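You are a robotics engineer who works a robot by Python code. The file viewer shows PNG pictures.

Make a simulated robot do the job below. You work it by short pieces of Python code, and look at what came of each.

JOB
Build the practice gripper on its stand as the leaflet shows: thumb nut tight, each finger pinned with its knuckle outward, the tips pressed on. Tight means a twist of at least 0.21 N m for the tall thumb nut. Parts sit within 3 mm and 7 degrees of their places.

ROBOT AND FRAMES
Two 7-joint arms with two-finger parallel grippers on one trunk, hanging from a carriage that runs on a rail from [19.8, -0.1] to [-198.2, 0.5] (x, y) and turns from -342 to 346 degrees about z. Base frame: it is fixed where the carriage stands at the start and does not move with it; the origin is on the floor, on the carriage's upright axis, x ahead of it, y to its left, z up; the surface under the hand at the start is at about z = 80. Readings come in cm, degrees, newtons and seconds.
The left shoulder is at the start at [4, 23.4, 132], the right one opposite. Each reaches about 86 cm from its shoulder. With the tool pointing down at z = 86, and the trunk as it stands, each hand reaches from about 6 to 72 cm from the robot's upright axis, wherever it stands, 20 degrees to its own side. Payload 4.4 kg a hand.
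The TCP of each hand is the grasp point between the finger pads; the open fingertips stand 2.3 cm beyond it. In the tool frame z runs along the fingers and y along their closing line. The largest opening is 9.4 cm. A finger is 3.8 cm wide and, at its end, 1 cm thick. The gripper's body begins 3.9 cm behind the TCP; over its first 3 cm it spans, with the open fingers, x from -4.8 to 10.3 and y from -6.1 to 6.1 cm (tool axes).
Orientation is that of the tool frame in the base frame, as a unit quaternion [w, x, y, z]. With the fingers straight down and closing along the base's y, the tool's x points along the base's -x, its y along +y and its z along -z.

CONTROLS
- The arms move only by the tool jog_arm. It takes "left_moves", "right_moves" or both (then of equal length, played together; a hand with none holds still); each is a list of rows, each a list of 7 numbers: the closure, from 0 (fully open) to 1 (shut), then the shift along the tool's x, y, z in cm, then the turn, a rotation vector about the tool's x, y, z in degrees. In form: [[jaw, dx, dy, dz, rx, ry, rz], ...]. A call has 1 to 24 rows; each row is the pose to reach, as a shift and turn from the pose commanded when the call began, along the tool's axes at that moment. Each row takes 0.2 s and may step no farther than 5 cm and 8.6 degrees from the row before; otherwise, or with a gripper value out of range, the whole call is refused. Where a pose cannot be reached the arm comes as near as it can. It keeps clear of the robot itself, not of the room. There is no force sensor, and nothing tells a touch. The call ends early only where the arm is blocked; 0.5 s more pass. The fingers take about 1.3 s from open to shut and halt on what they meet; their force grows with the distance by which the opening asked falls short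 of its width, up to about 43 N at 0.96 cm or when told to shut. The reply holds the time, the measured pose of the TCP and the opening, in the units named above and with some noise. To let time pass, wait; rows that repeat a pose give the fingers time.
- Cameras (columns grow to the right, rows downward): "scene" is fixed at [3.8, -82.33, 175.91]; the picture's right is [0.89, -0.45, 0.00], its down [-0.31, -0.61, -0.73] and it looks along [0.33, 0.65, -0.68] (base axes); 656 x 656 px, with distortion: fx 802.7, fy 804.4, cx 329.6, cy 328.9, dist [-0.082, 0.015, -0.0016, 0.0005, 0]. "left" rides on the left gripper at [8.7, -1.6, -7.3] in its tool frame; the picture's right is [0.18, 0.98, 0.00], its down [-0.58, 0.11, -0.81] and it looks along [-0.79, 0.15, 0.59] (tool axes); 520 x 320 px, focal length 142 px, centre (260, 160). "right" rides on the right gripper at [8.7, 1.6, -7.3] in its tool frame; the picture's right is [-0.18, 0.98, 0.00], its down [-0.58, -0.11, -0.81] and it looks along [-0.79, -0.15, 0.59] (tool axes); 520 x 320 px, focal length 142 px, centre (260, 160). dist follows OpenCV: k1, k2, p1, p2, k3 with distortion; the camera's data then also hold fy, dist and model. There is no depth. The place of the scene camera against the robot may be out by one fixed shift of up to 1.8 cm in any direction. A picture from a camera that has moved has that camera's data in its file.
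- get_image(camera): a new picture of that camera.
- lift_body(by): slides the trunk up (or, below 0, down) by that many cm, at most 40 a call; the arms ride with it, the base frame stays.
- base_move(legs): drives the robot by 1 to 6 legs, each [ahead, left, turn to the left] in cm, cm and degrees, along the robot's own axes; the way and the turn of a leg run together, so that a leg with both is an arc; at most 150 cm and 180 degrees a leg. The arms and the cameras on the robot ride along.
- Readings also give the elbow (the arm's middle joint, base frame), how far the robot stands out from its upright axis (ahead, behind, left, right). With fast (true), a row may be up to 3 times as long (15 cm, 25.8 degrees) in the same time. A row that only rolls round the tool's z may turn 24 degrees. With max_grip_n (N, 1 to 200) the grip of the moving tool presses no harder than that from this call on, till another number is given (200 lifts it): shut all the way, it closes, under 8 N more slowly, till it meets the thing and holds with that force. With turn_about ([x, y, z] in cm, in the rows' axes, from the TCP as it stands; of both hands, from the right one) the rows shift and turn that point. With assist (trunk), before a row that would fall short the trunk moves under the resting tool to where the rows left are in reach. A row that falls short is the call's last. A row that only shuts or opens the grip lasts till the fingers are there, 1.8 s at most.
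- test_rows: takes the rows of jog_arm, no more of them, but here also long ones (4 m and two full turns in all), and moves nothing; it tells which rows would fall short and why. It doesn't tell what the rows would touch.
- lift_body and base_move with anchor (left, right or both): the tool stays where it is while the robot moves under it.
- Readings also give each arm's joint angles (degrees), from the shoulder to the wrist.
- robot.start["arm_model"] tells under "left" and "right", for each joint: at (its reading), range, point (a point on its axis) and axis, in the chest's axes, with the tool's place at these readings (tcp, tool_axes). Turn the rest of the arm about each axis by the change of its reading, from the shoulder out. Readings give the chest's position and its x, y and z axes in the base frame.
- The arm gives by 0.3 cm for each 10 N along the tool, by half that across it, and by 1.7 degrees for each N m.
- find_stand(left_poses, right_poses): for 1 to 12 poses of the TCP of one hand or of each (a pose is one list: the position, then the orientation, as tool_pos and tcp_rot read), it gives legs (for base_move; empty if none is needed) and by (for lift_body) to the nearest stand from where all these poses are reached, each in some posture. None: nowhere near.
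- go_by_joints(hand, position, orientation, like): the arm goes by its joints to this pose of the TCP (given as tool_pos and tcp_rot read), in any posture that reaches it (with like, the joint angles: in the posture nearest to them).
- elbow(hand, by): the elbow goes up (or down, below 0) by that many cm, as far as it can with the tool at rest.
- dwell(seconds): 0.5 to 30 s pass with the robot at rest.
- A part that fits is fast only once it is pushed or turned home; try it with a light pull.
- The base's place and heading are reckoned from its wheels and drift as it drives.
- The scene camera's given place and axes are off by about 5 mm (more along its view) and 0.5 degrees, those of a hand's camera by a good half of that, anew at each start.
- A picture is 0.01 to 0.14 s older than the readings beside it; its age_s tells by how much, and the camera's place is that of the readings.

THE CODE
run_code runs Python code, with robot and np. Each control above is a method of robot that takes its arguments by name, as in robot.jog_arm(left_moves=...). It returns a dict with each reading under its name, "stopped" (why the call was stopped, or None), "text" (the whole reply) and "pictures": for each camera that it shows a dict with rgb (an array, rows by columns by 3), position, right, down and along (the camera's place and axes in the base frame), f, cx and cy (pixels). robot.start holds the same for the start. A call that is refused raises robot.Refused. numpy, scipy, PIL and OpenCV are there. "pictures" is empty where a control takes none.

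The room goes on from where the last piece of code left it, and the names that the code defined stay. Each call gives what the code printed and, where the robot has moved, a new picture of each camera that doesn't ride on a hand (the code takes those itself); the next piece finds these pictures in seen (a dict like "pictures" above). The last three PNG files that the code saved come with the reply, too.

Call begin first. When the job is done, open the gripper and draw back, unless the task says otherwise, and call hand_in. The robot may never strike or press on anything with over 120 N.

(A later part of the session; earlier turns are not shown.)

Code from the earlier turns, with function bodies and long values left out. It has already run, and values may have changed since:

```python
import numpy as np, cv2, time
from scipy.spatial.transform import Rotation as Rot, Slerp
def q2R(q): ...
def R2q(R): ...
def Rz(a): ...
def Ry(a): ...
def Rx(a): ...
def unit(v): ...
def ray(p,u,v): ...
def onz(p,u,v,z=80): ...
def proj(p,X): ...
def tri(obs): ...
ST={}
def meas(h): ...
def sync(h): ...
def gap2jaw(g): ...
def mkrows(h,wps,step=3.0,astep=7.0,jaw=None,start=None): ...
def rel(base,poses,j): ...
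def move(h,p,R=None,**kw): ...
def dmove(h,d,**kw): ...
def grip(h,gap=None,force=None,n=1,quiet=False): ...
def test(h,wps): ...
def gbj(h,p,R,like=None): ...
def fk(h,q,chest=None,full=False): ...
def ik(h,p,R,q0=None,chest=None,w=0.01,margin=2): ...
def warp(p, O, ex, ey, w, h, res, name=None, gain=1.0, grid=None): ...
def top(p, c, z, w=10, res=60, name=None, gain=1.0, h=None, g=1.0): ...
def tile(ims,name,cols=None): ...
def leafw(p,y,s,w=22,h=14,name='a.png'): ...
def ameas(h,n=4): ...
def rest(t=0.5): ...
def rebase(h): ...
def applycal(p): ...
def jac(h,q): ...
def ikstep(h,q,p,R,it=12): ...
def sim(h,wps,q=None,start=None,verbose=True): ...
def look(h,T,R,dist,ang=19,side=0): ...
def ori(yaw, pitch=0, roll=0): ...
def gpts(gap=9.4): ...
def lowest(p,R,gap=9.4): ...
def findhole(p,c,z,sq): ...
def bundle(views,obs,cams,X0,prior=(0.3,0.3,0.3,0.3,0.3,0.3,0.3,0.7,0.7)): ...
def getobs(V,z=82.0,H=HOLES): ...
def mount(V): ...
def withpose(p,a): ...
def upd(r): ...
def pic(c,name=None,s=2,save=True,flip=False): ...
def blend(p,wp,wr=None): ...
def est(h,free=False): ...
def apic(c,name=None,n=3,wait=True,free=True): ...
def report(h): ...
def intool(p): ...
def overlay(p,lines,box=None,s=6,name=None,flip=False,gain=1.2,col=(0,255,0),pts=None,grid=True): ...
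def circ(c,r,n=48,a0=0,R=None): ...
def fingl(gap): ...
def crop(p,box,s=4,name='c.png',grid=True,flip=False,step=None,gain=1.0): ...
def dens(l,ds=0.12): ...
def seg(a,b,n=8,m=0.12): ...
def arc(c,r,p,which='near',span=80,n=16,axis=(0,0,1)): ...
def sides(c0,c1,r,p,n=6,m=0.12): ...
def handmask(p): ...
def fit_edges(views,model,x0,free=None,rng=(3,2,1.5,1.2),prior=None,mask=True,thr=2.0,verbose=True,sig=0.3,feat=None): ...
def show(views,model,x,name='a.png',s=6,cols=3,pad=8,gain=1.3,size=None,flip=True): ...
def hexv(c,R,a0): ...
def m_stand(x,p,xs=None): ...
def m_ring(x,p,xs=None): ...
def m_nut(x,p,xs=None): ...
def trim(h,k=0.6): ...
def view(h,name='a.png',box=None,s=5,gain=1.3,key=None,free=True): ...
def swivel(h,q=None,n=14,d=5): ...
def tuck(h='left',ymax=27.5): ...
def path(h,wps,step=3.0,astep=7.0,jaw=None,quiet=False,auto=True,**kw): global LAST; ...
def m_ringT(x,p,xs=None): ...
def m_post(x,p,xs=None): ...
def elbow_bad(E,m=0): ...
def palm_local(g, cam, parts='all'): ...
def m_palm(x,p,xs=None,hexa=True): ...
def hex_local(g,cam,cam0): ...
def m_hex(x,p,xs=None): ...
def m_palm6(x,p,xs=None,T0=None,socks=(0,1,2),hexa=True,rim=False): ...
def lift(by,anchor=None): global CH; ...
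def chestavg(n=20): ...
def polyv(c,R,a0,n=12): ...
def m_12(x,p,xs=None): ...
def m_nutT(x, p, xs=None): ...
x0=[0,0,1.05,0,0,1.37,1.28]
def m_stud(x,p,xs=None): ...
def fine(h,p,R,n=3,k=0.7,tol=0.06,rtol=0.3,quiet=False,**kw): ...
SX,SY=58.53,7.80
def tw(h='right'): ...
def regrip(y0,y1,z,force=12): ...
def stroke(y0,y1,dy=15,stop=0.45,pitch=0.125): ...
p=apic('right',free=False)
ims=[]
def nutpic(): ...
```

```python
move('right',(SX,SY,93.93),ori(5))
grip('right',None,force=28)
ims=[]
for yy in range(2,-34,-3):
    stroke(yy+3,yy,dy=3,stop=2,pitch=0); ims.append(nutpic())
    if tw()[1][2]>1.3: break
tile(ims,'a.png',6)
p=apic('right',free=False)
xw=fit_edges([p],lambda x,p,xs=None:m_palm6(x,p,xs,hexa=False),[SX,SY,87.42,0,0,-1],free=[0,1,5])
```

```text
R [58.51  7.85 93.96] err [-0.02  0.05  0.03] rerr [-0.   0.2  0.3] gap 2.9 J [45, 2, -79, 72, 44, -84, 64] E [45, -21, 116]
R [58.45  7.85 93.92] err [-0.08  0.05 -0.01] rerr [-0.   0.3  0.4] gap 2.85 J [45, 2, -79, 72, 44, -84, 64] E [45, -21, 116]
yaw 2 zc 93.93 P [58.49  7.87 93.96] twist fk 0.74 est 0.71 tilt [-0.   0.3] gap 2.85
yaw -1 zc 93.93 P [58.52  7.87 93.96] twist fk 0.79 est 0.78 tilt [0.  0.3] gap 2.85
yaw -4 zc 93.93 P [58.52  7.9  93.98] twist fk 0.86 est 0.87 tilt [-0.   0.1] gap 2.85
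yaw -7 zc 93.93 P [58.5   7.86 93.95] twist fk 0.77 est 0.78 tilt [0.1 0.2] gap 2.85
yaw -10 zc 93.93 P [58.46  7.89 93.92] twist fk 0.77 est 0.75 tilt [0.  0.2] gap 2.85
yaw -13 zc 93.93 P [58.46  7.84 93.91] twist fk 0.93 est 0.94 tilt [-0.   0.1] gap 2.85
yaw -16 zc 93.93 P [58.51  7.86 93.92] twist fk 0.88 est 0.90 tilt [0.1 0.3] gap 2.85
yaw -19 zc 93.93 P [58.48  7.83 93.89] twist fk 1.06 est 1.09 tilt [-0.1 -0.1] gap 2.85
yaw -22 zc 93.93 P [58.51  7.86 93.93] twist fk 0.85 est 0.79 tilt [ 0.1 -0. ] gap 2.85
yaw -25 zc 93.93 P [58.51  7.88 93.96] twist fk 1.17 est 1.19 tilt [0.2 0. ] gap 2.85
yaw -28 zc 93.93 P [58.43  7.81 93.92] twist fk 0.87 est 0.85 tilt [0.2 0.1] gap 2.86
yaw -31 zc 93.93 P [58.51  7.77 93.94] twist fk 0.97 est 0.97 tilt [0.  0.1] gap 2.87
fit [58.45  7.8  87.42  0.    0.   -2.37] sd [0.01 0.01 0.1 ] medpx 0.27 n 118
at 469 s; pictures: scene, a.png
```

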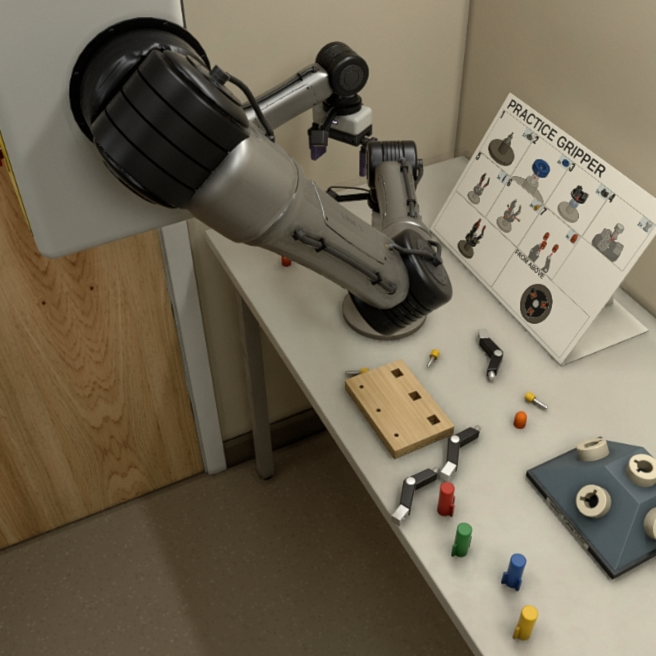

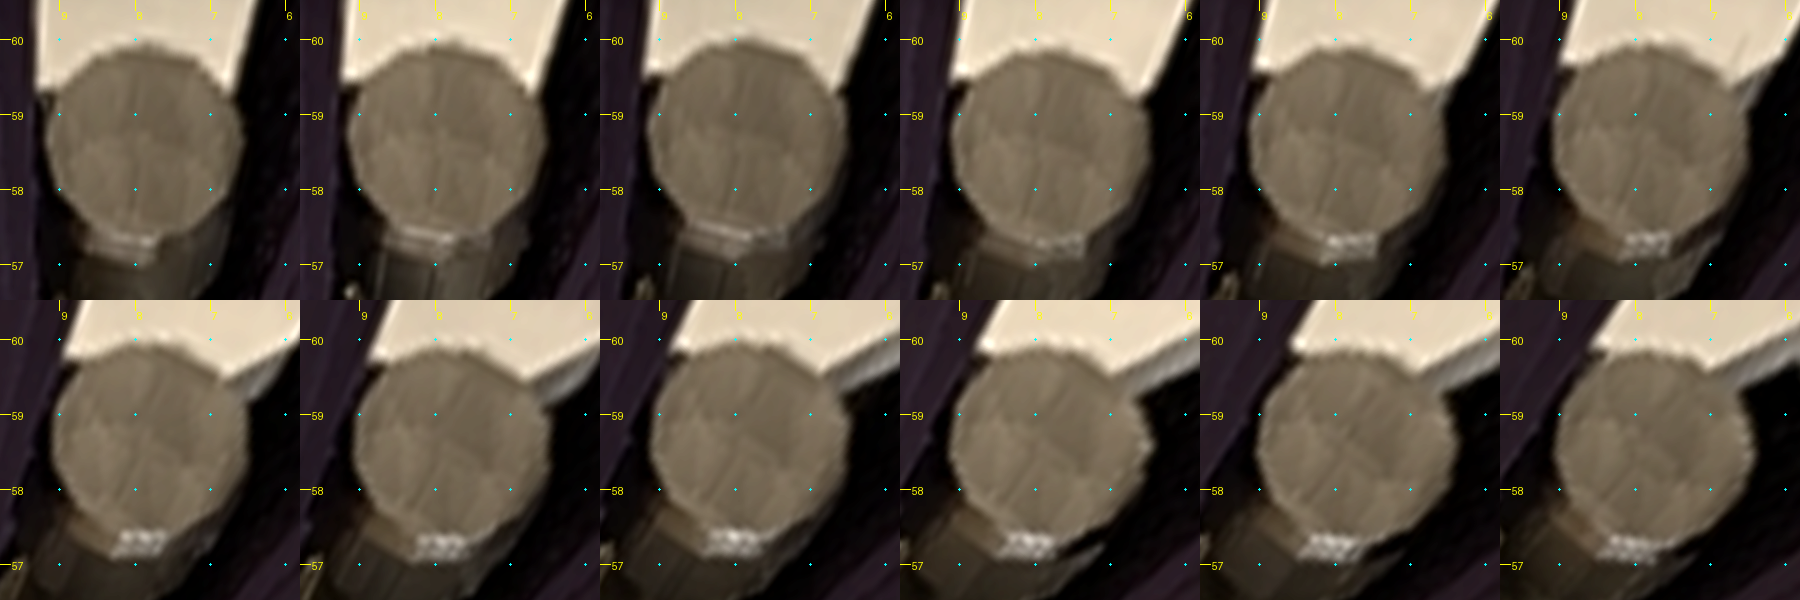

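```python
rest(); a=tw(); print(a[1],a[2],ST['right_joint angles'])
grip('right',4.8); rest(); b=tw(); print(b[1],b[2],ST['right_joint angles'])
print('torque about',(a[1][2]-b[1][2])/1.7)
move('right',(SX,SY,98),ori(-31),step=1.5)
grip('right',9.4)
QV=[]
for y in (-30,50,130,200):
    fine('right',*look('right',(SX,SY,91),ori(y),15.5,28)); QV.append(apic('right',n=4))
mp=lambda x,p,xs=None:m_palm6(x,p,xs,hexa=False)
XW=fit_edges(QV,mp,[SX,SY,87.42,0,0,-2])
show(QV,mp,XW,'a.png',s=5,cols=2,gain=1.6)
```

```text
[0.05 0.14 0.56] [0.05 0.17 0.58] [40.0, 0.5, -71.5, 72.6, 37.9, -87.7, 95.1]
R [58.57  7.67 94.02] err [ 0.04 -0.13  0.09] rerr [0.1 0.2 0. ] gap 4.78 J [40, 1, -71, 73, 38, -88, 96] E [43, -21, 114]
[0.15 0.12 0.06] [0.12 0.15 0.05] [40.0, 0.6, -71.3, 72.8, 37.9, -87.8, 95.5]
torque about 0.2910117746324814
R [58.54  7.62 98.04] err [ 0.01 -0.18  0.04] rerr [ 0.1  0.1 -0. ] gap 4.78 J [41, 2, -70, 79, 39, -94, 97] E [44, -22, 115]
R [58.54  7.66 98.06] err [ 0.01 -0.14  0.06] rerr [ 0.1  0.2 -0. ] gap 9.41 J [41, 2, -70, 79, 39, -94, 97] E [44, -22, 115]
R [59.48  6.4  97.27] err [ 0.05 -0.1  -0.09] rerr [0.1 0.2 0.1] gap 9.41 J [42, 3, -69, 78, 40, -92, 95] E [44, -22, 115]
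R [59.97  8.43 97.36] err [ 0.   -0.04 -0.  ] rerr [-0.1 -0.1  0. ] gap 9.41 J [52, 2, -85, 74, 53, -83, 23] E [48, -21, 119]
R [58.15  9.24 97.42] err [ 0.03 -0.09  0.06] rerr [ 0.1 -0.4  0.2] gap 9.41 J [60, 1, -98, 77, 62, -76, -49] E [51, -21, 123]
R [56.87  8.04 97.34] err [-0.08  0.1  -0.02] rerr [ 0.  -0.2 -0.1] gap 9.41 J [66, 2, -107, 81, 68, -70, -113] E [52, -22, 126]
fit [58.53  7.83 87.33 -0.04  0.11 -2.39] sd [0.01 0.01 0.   0.11 0.11 0.04] medpx 0.20 n 746
at 489 s; pictures: scene, a.png
```

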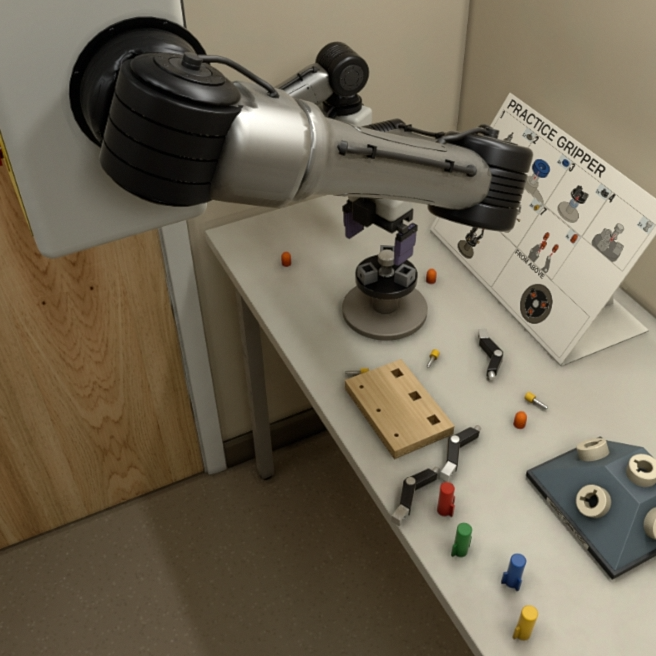

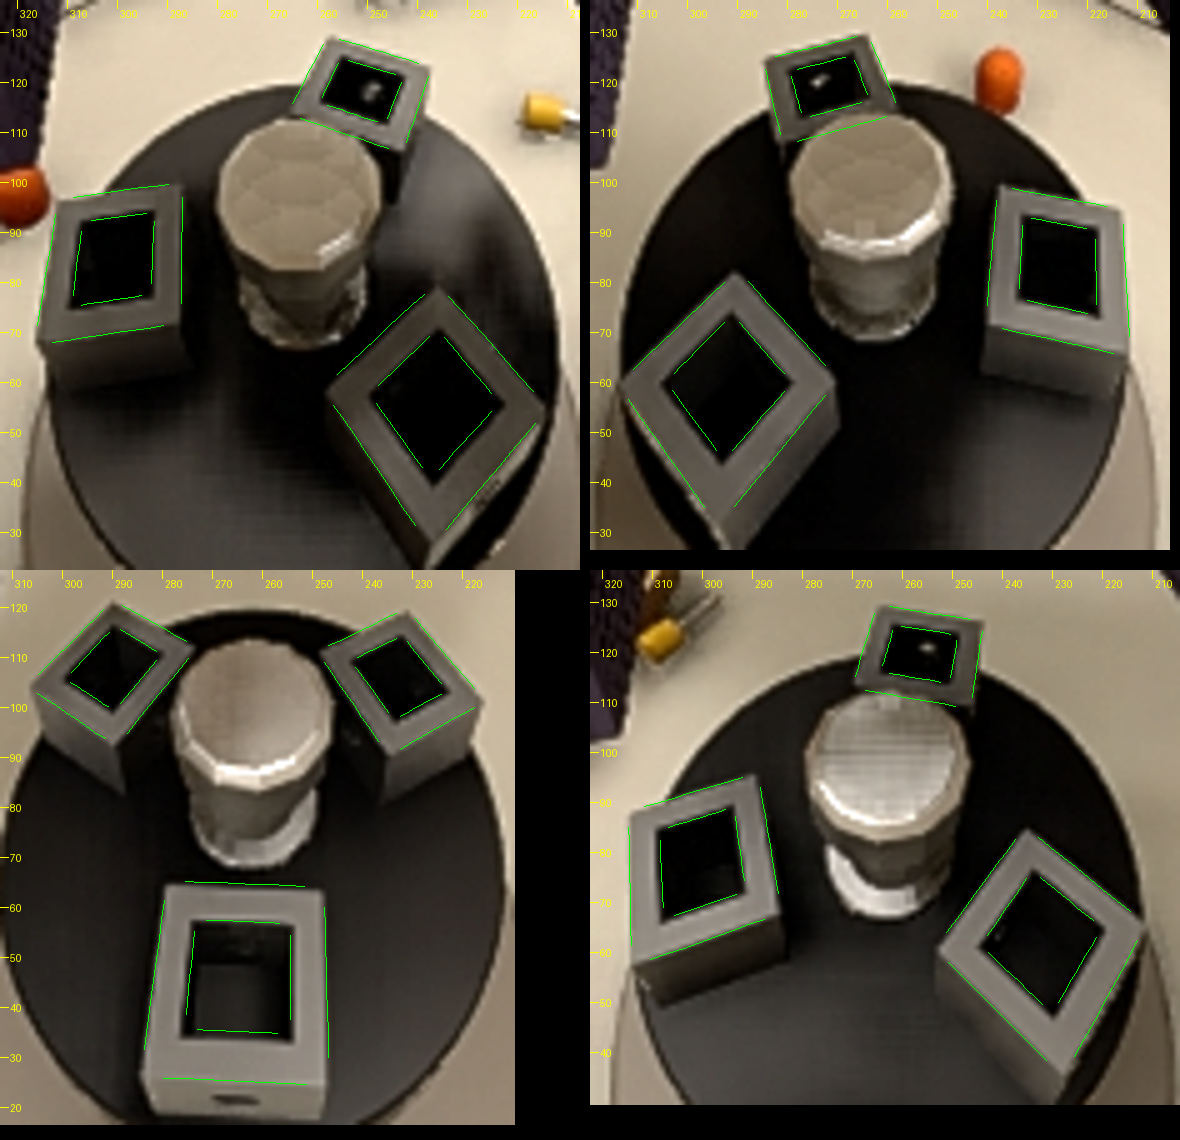

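```python
move('right',(62,-6,97),ori(180))
FV1=[];FV2=[]
T=np.array([68,-12,80.7])
for y in (180,90,0):
    w=look('right',T,ori(y),17.5,25); fine('right',*w); FV1.append(apic('right',n=4))
T=np.array([49,-24,80.7])
move('right',(56,-20,92),ori(0))
for y in (0,90,180):
    w=look('right',T,ori(y),19,25); fine('right',*w); FV2.append(apic('right',n=4))
tile([top(p,(67,-13),81.3,w=24,res=25,gain=1.3,h=22,g=2) for p in FV1]+[top(p,(49,-24),81.3,w=24,res=25,gain=1.3,h=22,g=2) for p in FV2],'a.png',3)
```

```text
R [61.95 -5.94 97.08] err [-0.05  0.06  0.08] rerr [-0.2 -0.1 -0. ] gap 9.41 J [68, 20, -106, 87, 68, -67, -106] E [51, -33, 127]
R [ 66.64 -11.5   89.2 ] err [-0.04 -0.06 -0.03] rerr [0.3 0.1 0. ] gap 9.41 J [61, 19, -105, 67, 71, -58, -123] E [50, -33, 123]
R [ 68.54 -10.67  89.22] err [-0.01  0.01 -0.01] rerr [-0.3  0.  -0.2] gap 9.41 J [56, 16, -94, 61, 66, -63, -38] E [49, -31, 121]
R [ 69.29 -12.64  89.19] err [-0.03 -0.08 -0.04] rerr [0.1 0.1 0.2] gap 9.41 J [52, 18, -84, 60, 60, -67, 46] E [47, -32, 119]
R [ 55.82 -20.16  92.06] err [-0.18 -0.16  0.06] rerr [ 0.1 -0.1  0.2] gap 9.41 J [45, 41, -86, 98, 52, -71, 62] E [39, -45, 121]
R [ 49.67 -24.39  90.58] err [-0.02  0.07 -0.  ] rerr [ 0.1  0.  -0.2] gap 9.41 J [40, 50, -88, 106, 47, -66, 66] E [35, -50, 122]
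R [ 49.41 -23.33  90.57] err [-0.05 -0.01 -0.01] rerr [-0.2  0.  -0.1] gap 9.41 J [54, 47, -107, 106, 49, -60, -15] E [40, -49, 125]
R [ 48.33 -23.51  90.55] err [ 0.01  0.02 -0.04] rerr [0.1 0.  0.1] gap 9.41 J [66, 44, -125, 108, 49, -51, -95] E [44, -47, 129]
at 516 s; pictures: scene, a.png
```

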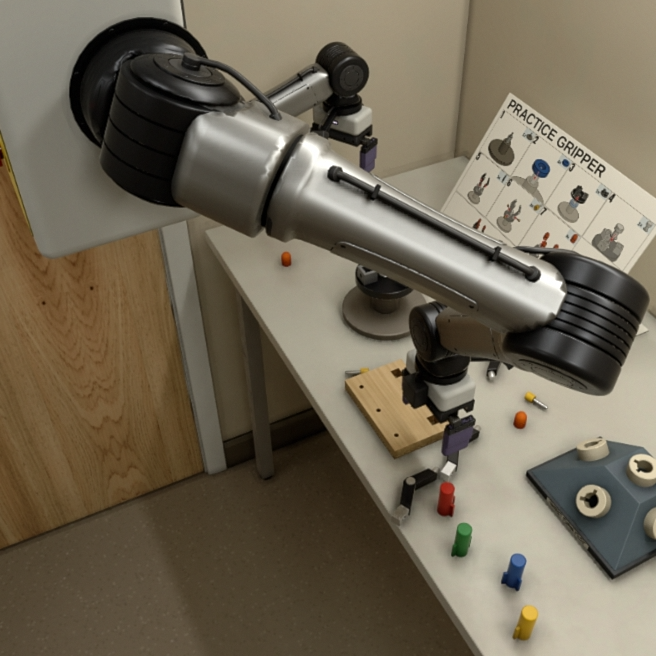

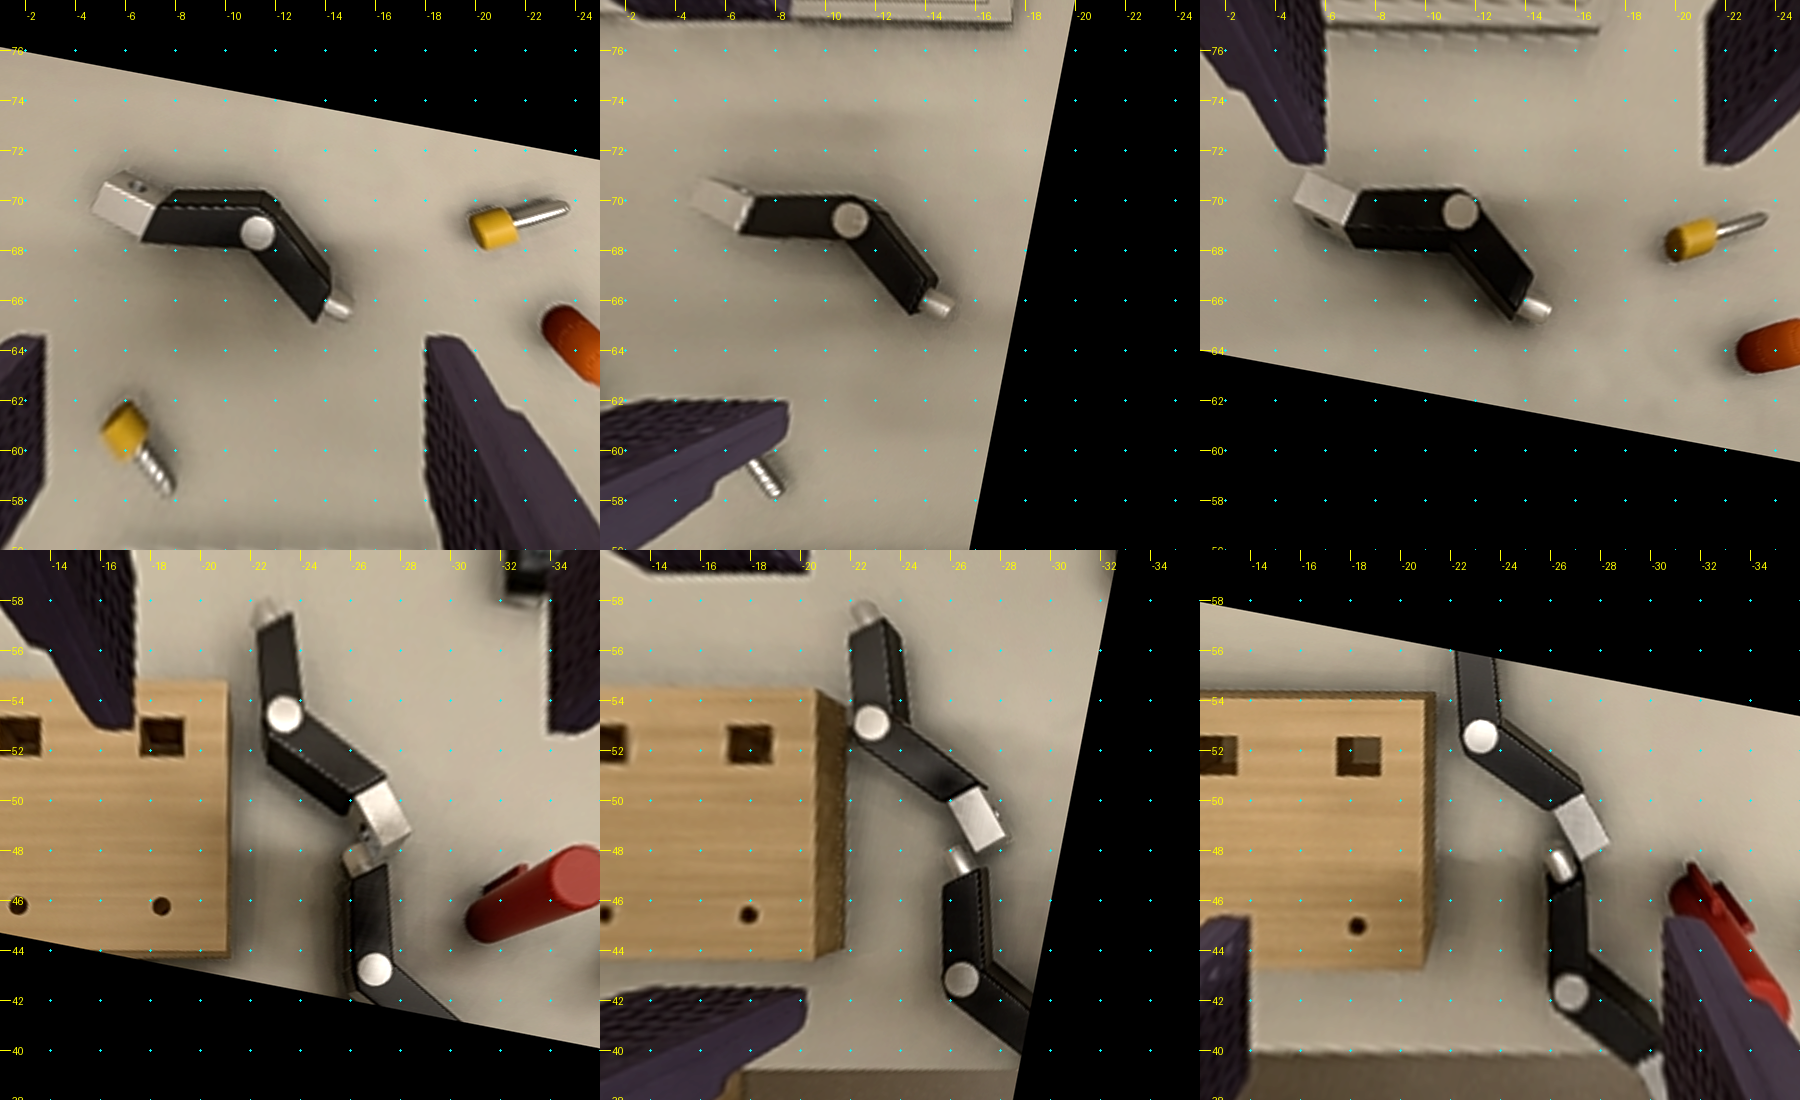

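```python
def fromtop(p,x,y,z): return (p,)+tuple(proj(p,(x,y,z))[0])
print(tri([fromtop(FV1[0],68.72,-11.3,81.3),fromtop(FV1[1],69.3,-11.0,81.3),fromtop(FV1[2],69.55,-11.4,81.3)]))
print(tri([fromtop(FV2[0],53.45,-23.35,81.3),fromtop(FV2[1],53.15,-22.85,81.3),fromtop(FV2[2],52.6,-23.2,81.3)]))
print(tri([fromtop(FV2[0],43.25,-26.95,81.3),fromtop(FV2[1],42.85,-26.45,81.3),fromtop(FV2[2],42.35,-26.8,81.3)]))
tile([top(p,(68,-10),81.7,w=13,res=60,gain=1.5,h=8,g=1) for p in FV1]+[top(FV2[1],(53,-25),81.7,w=13,res=60,gain=1.5,h=12,g=1)],'a.png',2)
```

```text
(array([ 69.11, -11.4 ,  82.1 ]), [0.04251765177829468, 0.06441927408362268, 0.03421449511808707])
(array([ 52.84, -23.31,  82.15]), [0.020214019023618558, 0.03171186047465098, 0.016327987948728032])
(array([ 43.12, -26.73,  82.18]), [0.013620257222074683, 0.017589848588624633, 0.007615534769292831])
at 516 s; pictures: a.png
```

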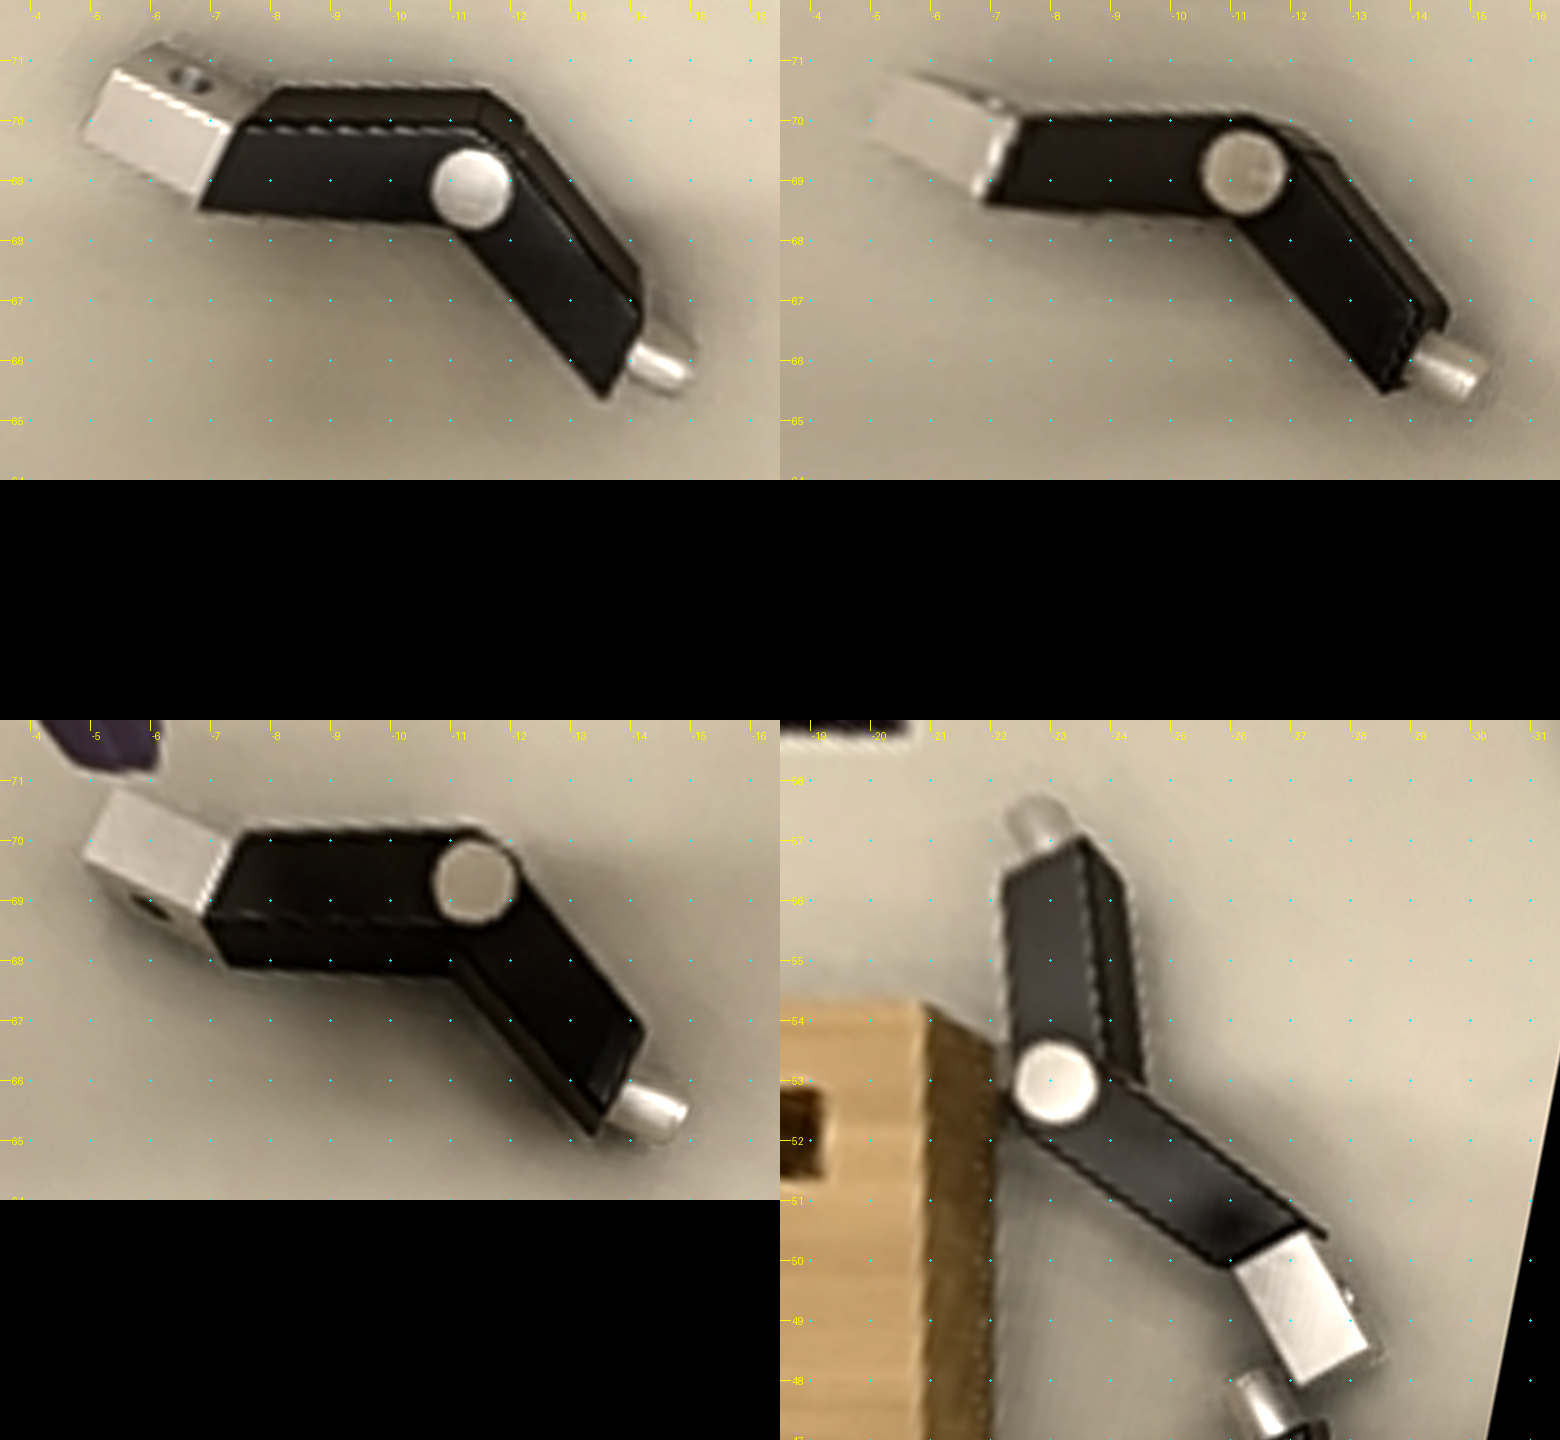

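```python
lib19=r'''
from scipy.spatial import ConvexHull
BOXE=[(0,1,'b',0),(1,2,'b',1),(2,3,'b',2),(3,0,'b',3),(4,5,'t',0),(5,6,'t',1),(6,7,'t',2),(7,4,'t',3),(0,4,3,0),(1,5,0,1),(2,6,1,2),(3,7,2,3)]
def prism(x0,w0,t0,z0,x1,w1,t1,z1):
    return np.array([(x0-w0,-t0,z0),(x0+w0,-t0,z0),(x0+w0,t0,z0),(x0-w0,t0,z0),(x1-w1,-t1,z1),(x1+w1,-t1,z1),(x1+w1,t1,z1),(x1-w1,t1,z1)],float)
FACES={'b':(0,1,2,3),'t':(4,5,6,7),0:(0,1,5,4),1:(1,2,6,5),2:(2,3,7,6),3:(3,0,4,7)}
def facing(V,cam):
    c=V.mean(0); out={}
    for k,f in FACES.items():
        P=V[list(f)]; n=np.cross(P[2]-P[0],P[3]-P[1]); m=P.mean(0); n=n*np.sign(n@(m-c)); out[k]=unit(n)@unit(cam-m)
    return out
def blocked(P,cam,hulls,eps=0.04):
    B=np.zeros(len(P),bool); D=cam-P
    for Eq in hulls:
        a=P@Eq[:,:3].T+Eq[:,3]+eps; b=D@Eq[:,:3].T
        with np.errstate(divide='ignore',invalid='ignore'): t=-a/b
        lo=np.max(np.where(b<0,t,0),1).clip(0); hi=np.min(np.where(b>0,t,1),1).clip(None,1)
        B|=lo<hi
    return B
def cylpts(c0,c1,r,n=12):
    ax=unit(np.array(c1,float)-c0); e=unit(np.cross(ax,[0.3,0.5,0.81])); f=np.cross(ax,e); a=np.linspace(0,2*np.pi,n,endpoint=False)
    o=r*(np.cos(a)[:,None]*e+np.sin(a)[:,None]*f); return np.vstack([o+c0,o+c1])
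def fparts(g):
    fa,fb,fz,w,t,kx,kz,tx,tz,kr,kt,pr,pz,w2,t2=g
    return [prism(0,fa,fb,0,0,fa,fb,fz),prism(0,w,t,fz,kx,w,t,kz),prism(kx,w,t,kz,tx,w2,t2,tz)]
def finger_local(g,cam,g0,cam0,use=('foot','body','kn','peg')):
    fa,fb,fz,w,t,kx,kz,tx,tz,kr,kt,pr,pz,w2,t2=g
    def build(g,cam):
        fa,fb,fz,w,t,kx,kz,tx,tz,kr,kt,pr,pz,w2,t2=g; L=[]
        for i,(V,V0) in enumerate(zip(fparts(g),fparts(g0))):
            if ('foot' if i==0 else 'body') not in use: continue
            F=facing(V0,cam0)
            for a,b,f1,f2 in BOXE:
                if (i==1 and f1=='t') or (i==2 and f1=='b'): continue
                sil=(F[f1]>0)!=(F[f2]>0); both=F[f1]>0.2 and F[f2]>0.2
                if sil or (both and i==0) or (i==1 and f1=='b' and F[f2]>0.2): L.append(seg(V[a],V[b],max(4,int(np.linalg.norm(V0[a]-V0[b])/0.2))))
        P={'position':cam}; s=np.sign(cam0[1])
        if 'kn' in use and abs(unit(cam0-[g0[5],0,g0[6]])[1])>0.3: L.append(arc((kx,s*kt,kz),kr,P,'near',170,18,(0,1,0)))
        if 'peg' in use:
            L+=sides((tx,0,tz),(tx,0,pz),pr,P,5)
            L.append(arc((tx,0,pz),pr,P,'far' if cam0[2]>g0[12] else 'near',60,6))
        return L
    L=build(g,cam)
    key=(tuple(np.round(g0,5)),tuple(np.round(cam0,5)),use)
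    if key not in VIS:
        hulls=[ConvexHull(V).equations for V in fparts(g0)+[cylpts((g0[5],-g0[10],g0[6]),(g0[5],g0[10],g0[6]),g0[9]),cylpts((g0[7],0,g0[8]),(g0[7],0,g0[12]),g0[11])]]
        VIS[key]=[~blocked(l,cam0,hulls) for l in build(g0,cam0)]
    return [l[v] for l,v in zip(L,VIS[key]) if v.sum()>=2]
VIS={}
def posed(x,R0): return np.array(x[:3]),Rot.from_rotvec(x[3:6],degrees=True).as_matrix()@R0
FC=np.array([0,0,5.5])
def mk_finger(R0,use=('foot','body','kn','peg')):
    # x: position of the point FC (3), small rotation (3), shape (optional)
    def m(x,p,xs=None):
        xs=x if xs is None else xs
        o,M=posed(x,R0); o0,M0=posed(xs,R0)
        g=x[6:] if len(x)>6 else GF; g0=xs[6:] if len(x)>6 else GF
        return [(l-FC)@M.T+o for l in finger_local(g,M.T@(p['position']-o)+FC,g0,M0.T@(p['position']-o0)+FC,use)]
    return m
def lying(foot,peg,knuckle):
    z=unit(np.array(peg,float)-foot); x=np.array(knuckle,float)-foot; x=unit(x-z*(x@z)); return np.stack([x,np.cross(z,x),z],1)
'''
open('lib19.py','w').write(lib19); exec(lib19)
GF=np.array([0.62,0.72,2.2,0.8,0.8,2.0,5.85,0,9.8,0.7,1.05,0.42,10.9,0.8,0.8])
f1=np.array([70.3,-5.1,81.05]); R1=lying(f1,(65.6,-14.9,81.05),(69.11,-11.4,81.05))
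print(R1.T@(np.array([69.11,-11.4,81.05])-f1),R1.T@(np.array([65.6,-14.9,81.05])-f1))
m1=mk_finger(R1); x0=np.r_[f1+R1@FC,0,0,0,GF]
show(FV1,m1,x0,'a.png',size=700,cols=2,gain=1.5)
```

```text
[1.65 0.   6.2 ] [ 0.    0.   10.87]
at 516 s; pictures: a.png
```

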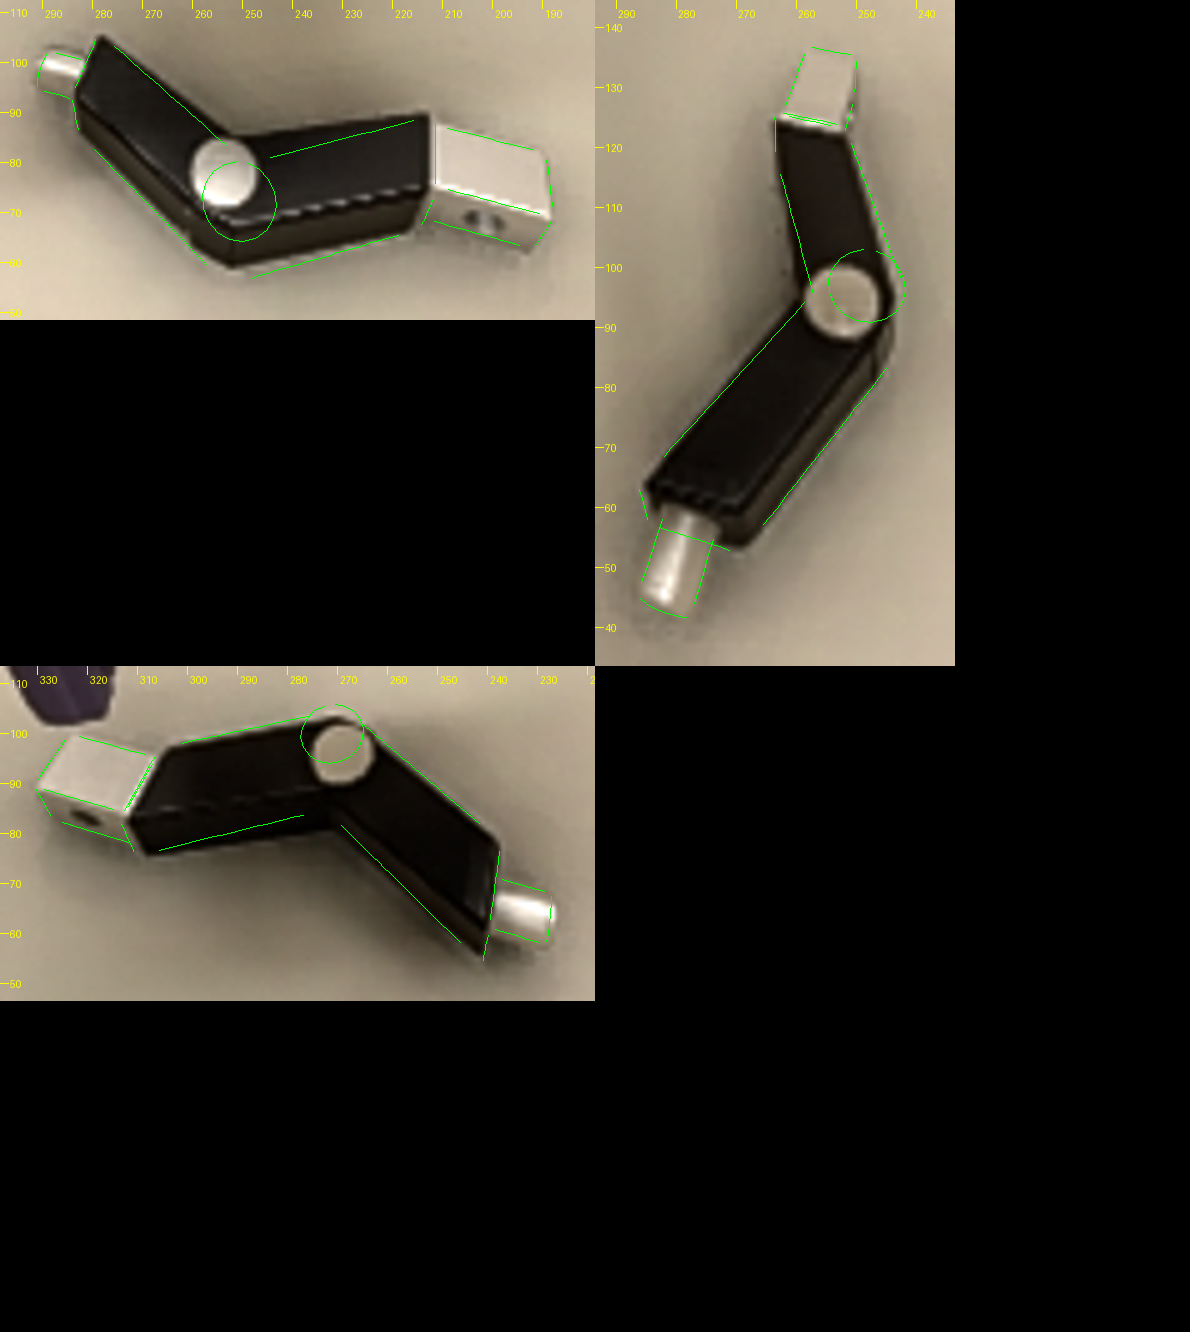

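```python
GF[5]=1.7;GF[6]=6.2
x0=np.r_[f1+R1@FC,0,0,0,GF]
pr=np.r_[[1]*3,[10]*3,[0.15]*15]
XF1=fit_edges(FV1,m1,x0,rng=(2.5,2,1.5,1.2),prior=pr)
f2=np.array([48.3,-27.7,81.05]); R2=lying(f2,(57.9,-22.55,81.05),(52.84,-23.31,81.05)); m2=mk_finger(R2)
XF2=fit_edges(FV2,m2,np.r_[f2+R2@FC,0,0,0,XF1[6:]],free=range(6),rng=(3,2,1.5,1.2))
XF2=fit_edges(FV2,m2,XF2,rng=(1.5,1.2),prior=pr)
tile(show(FV1,m1,XF1,None,size=600,gain=1.5)+show(FV2,m2,XF2,None,size=600,gain=1.5),'a.png',3)
print(posed(XF1,R1)[1],posed(XF2,R2)[1])
```

```text
fit [ 67.96 -10.14  80.99  -0.84  -3.4    0.05   0.65   0.71   2.33   0.82   0.93   1.62   6.13  -0.05   9.72   0.68   0.97   0.39  10.94   0.73   0.89] sd [0.02 0.01 0.01 0.18 0.27 0.27 0.01 0.02 0.01 0.01 0.02 0.02 0.02 0.04 0.01 0.01 0.03 0.01 0.02 0.02 0.04] medpx 0.19 n 538
fit [ 52.95 -25.01  81.13   0.87  -0.47   1.67   0.65   0.71   2.33   0.82   0.93   1.62   6.13  -0.05   9.72   0.68   0.97   0.39  10.94   0.73   0.89] sd [0.01 0.   0.01 0.28 0.24 0.09] medpx 0.31 n 493
fit [ 53.   -25.02  81.1    2.57   1.16   0.98   0.65   0.75   2.24   0.89   0.78   1.66   6.12   0.04   9.69   0.65   0.99   0.45  10.89   0.77   0.74] sd [0.01 0.02 0.01 0.26 0.25 0.29 0.01 0.02 0.01 0.01 0.02 0.03 0.01 0.04 0.03 0.01 0.03 0.03 0.05 0.01 0.03] medpx 0.15 n 547
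[[ 0.9  -0.06 -0.43]
 [-0.43  0.01 -0.9 ]
 [ 0.06  1.   -0.01]] [[-0.49  0.02  0.87]
 [ 0.87 -0.04  0.49]
 [ 0.05  1.    0.  ]]
at 516 s; pictures: a.png
```

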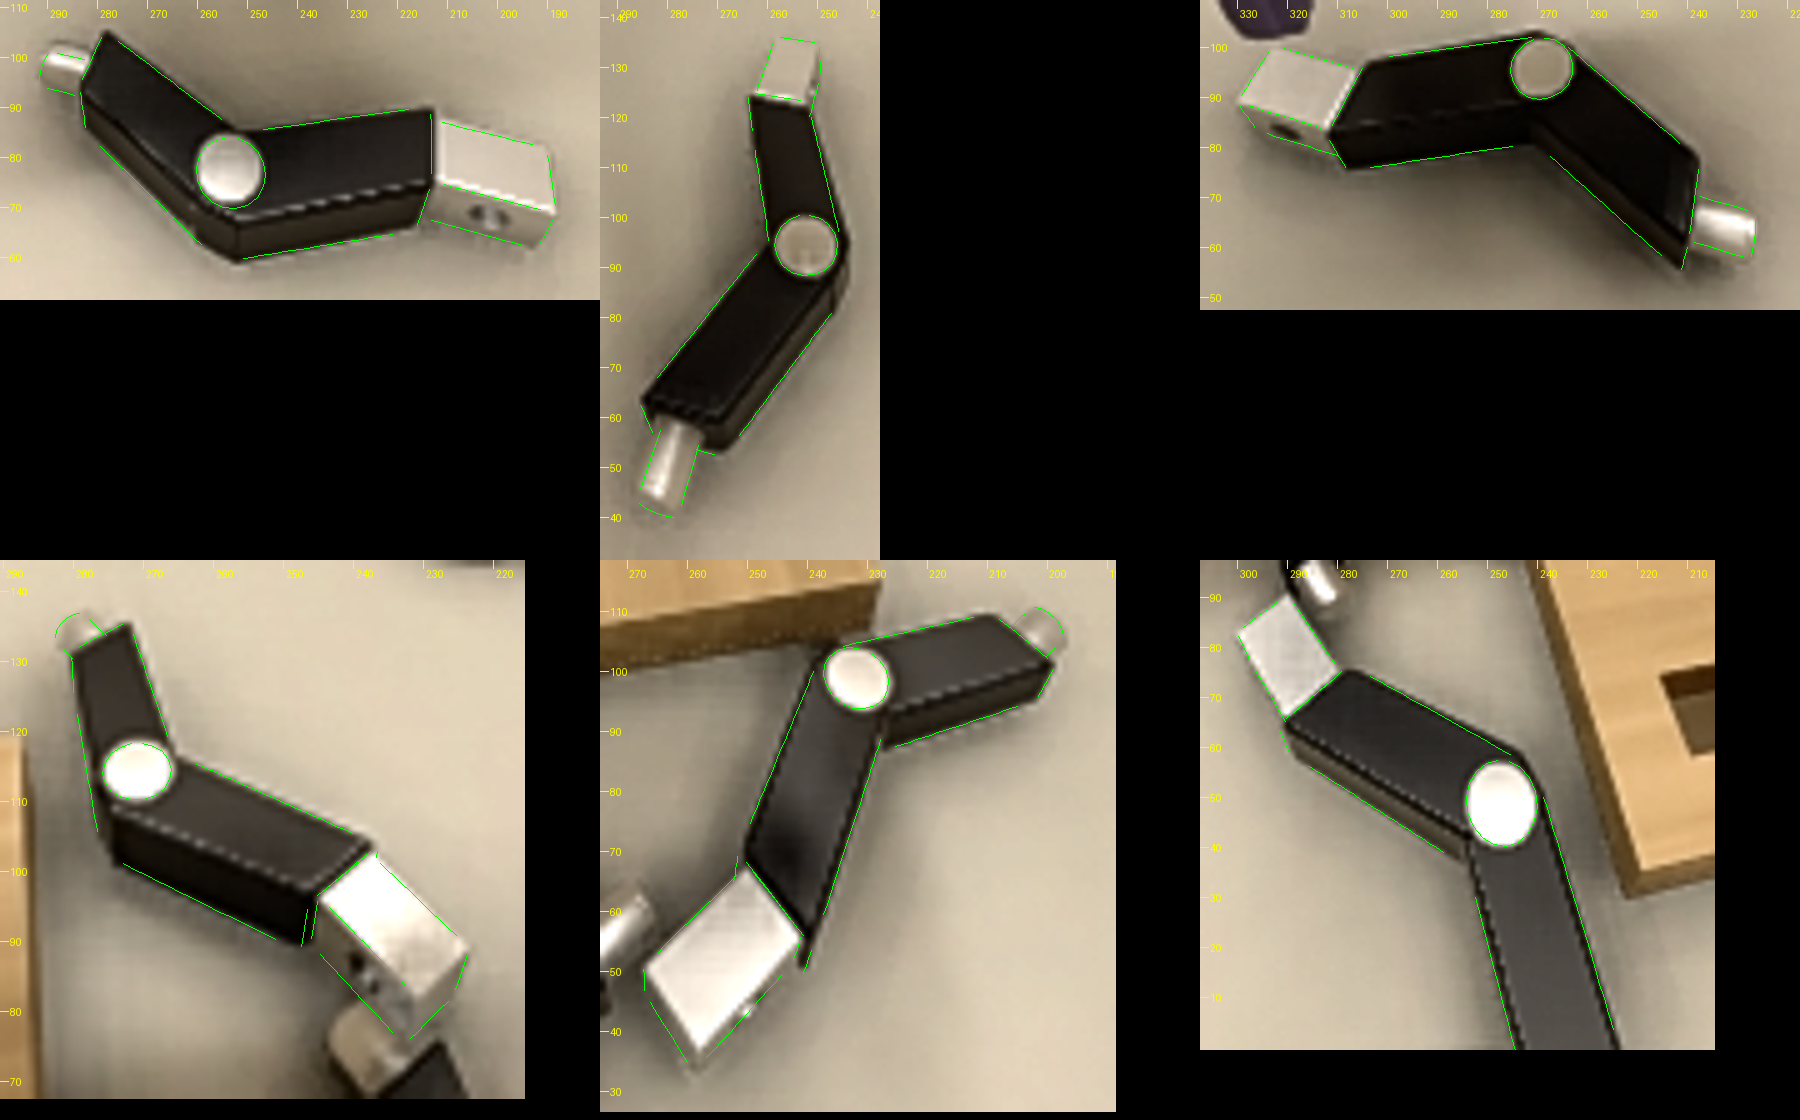

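```python
GF=np.array([0.65,0.74,2.28,0.86,0.85,1.65,6.12,0.0,9.7,0.67,1.0,0.42,10.9,0.76,0.82])
T=np.array([43,-30,81.])
FV3=[]
for y in (200,130,40):
    w=look('right',T,ori(y),20.5,25); fine('right',*w); FV3.append(apic('right',n=4))
tile([crop(p,(160,0,380,160),3,None,flip=True,gain=1.3) for p in FV3]+[top(p,(44,-31),80,w=22,res=30,gain=1.3,h=16,g=2) for p in FV3],'a.png',3)
```

```text
R [ 42.84 -29.68  92.29] err [ 0.01 -0.01  0.05] rerr [-0.3  0.2 -0. ] gap 9.41 J [64, 56, -126, 117, 42, -52, -117] E [38, -53, 131]
R [ 43.19 -29.77  92.23] err [-0.06 -0.05 -0.02] rerr [-0.4  0.3  0.5] gap 9.41 J [51, 60, -108, 116, 43, -58, -56] E [34, -54, 128]
R [ 43.21 -30.36  92.25] err [-0.07 -0.11  0.  ] rerr [0.2 0.3 0.2] gap 9.41 J [36, 62, -89, 116, 43, -62, 26] E [30, -55, 126]
at 529 s; pictures: scene, a.png
```

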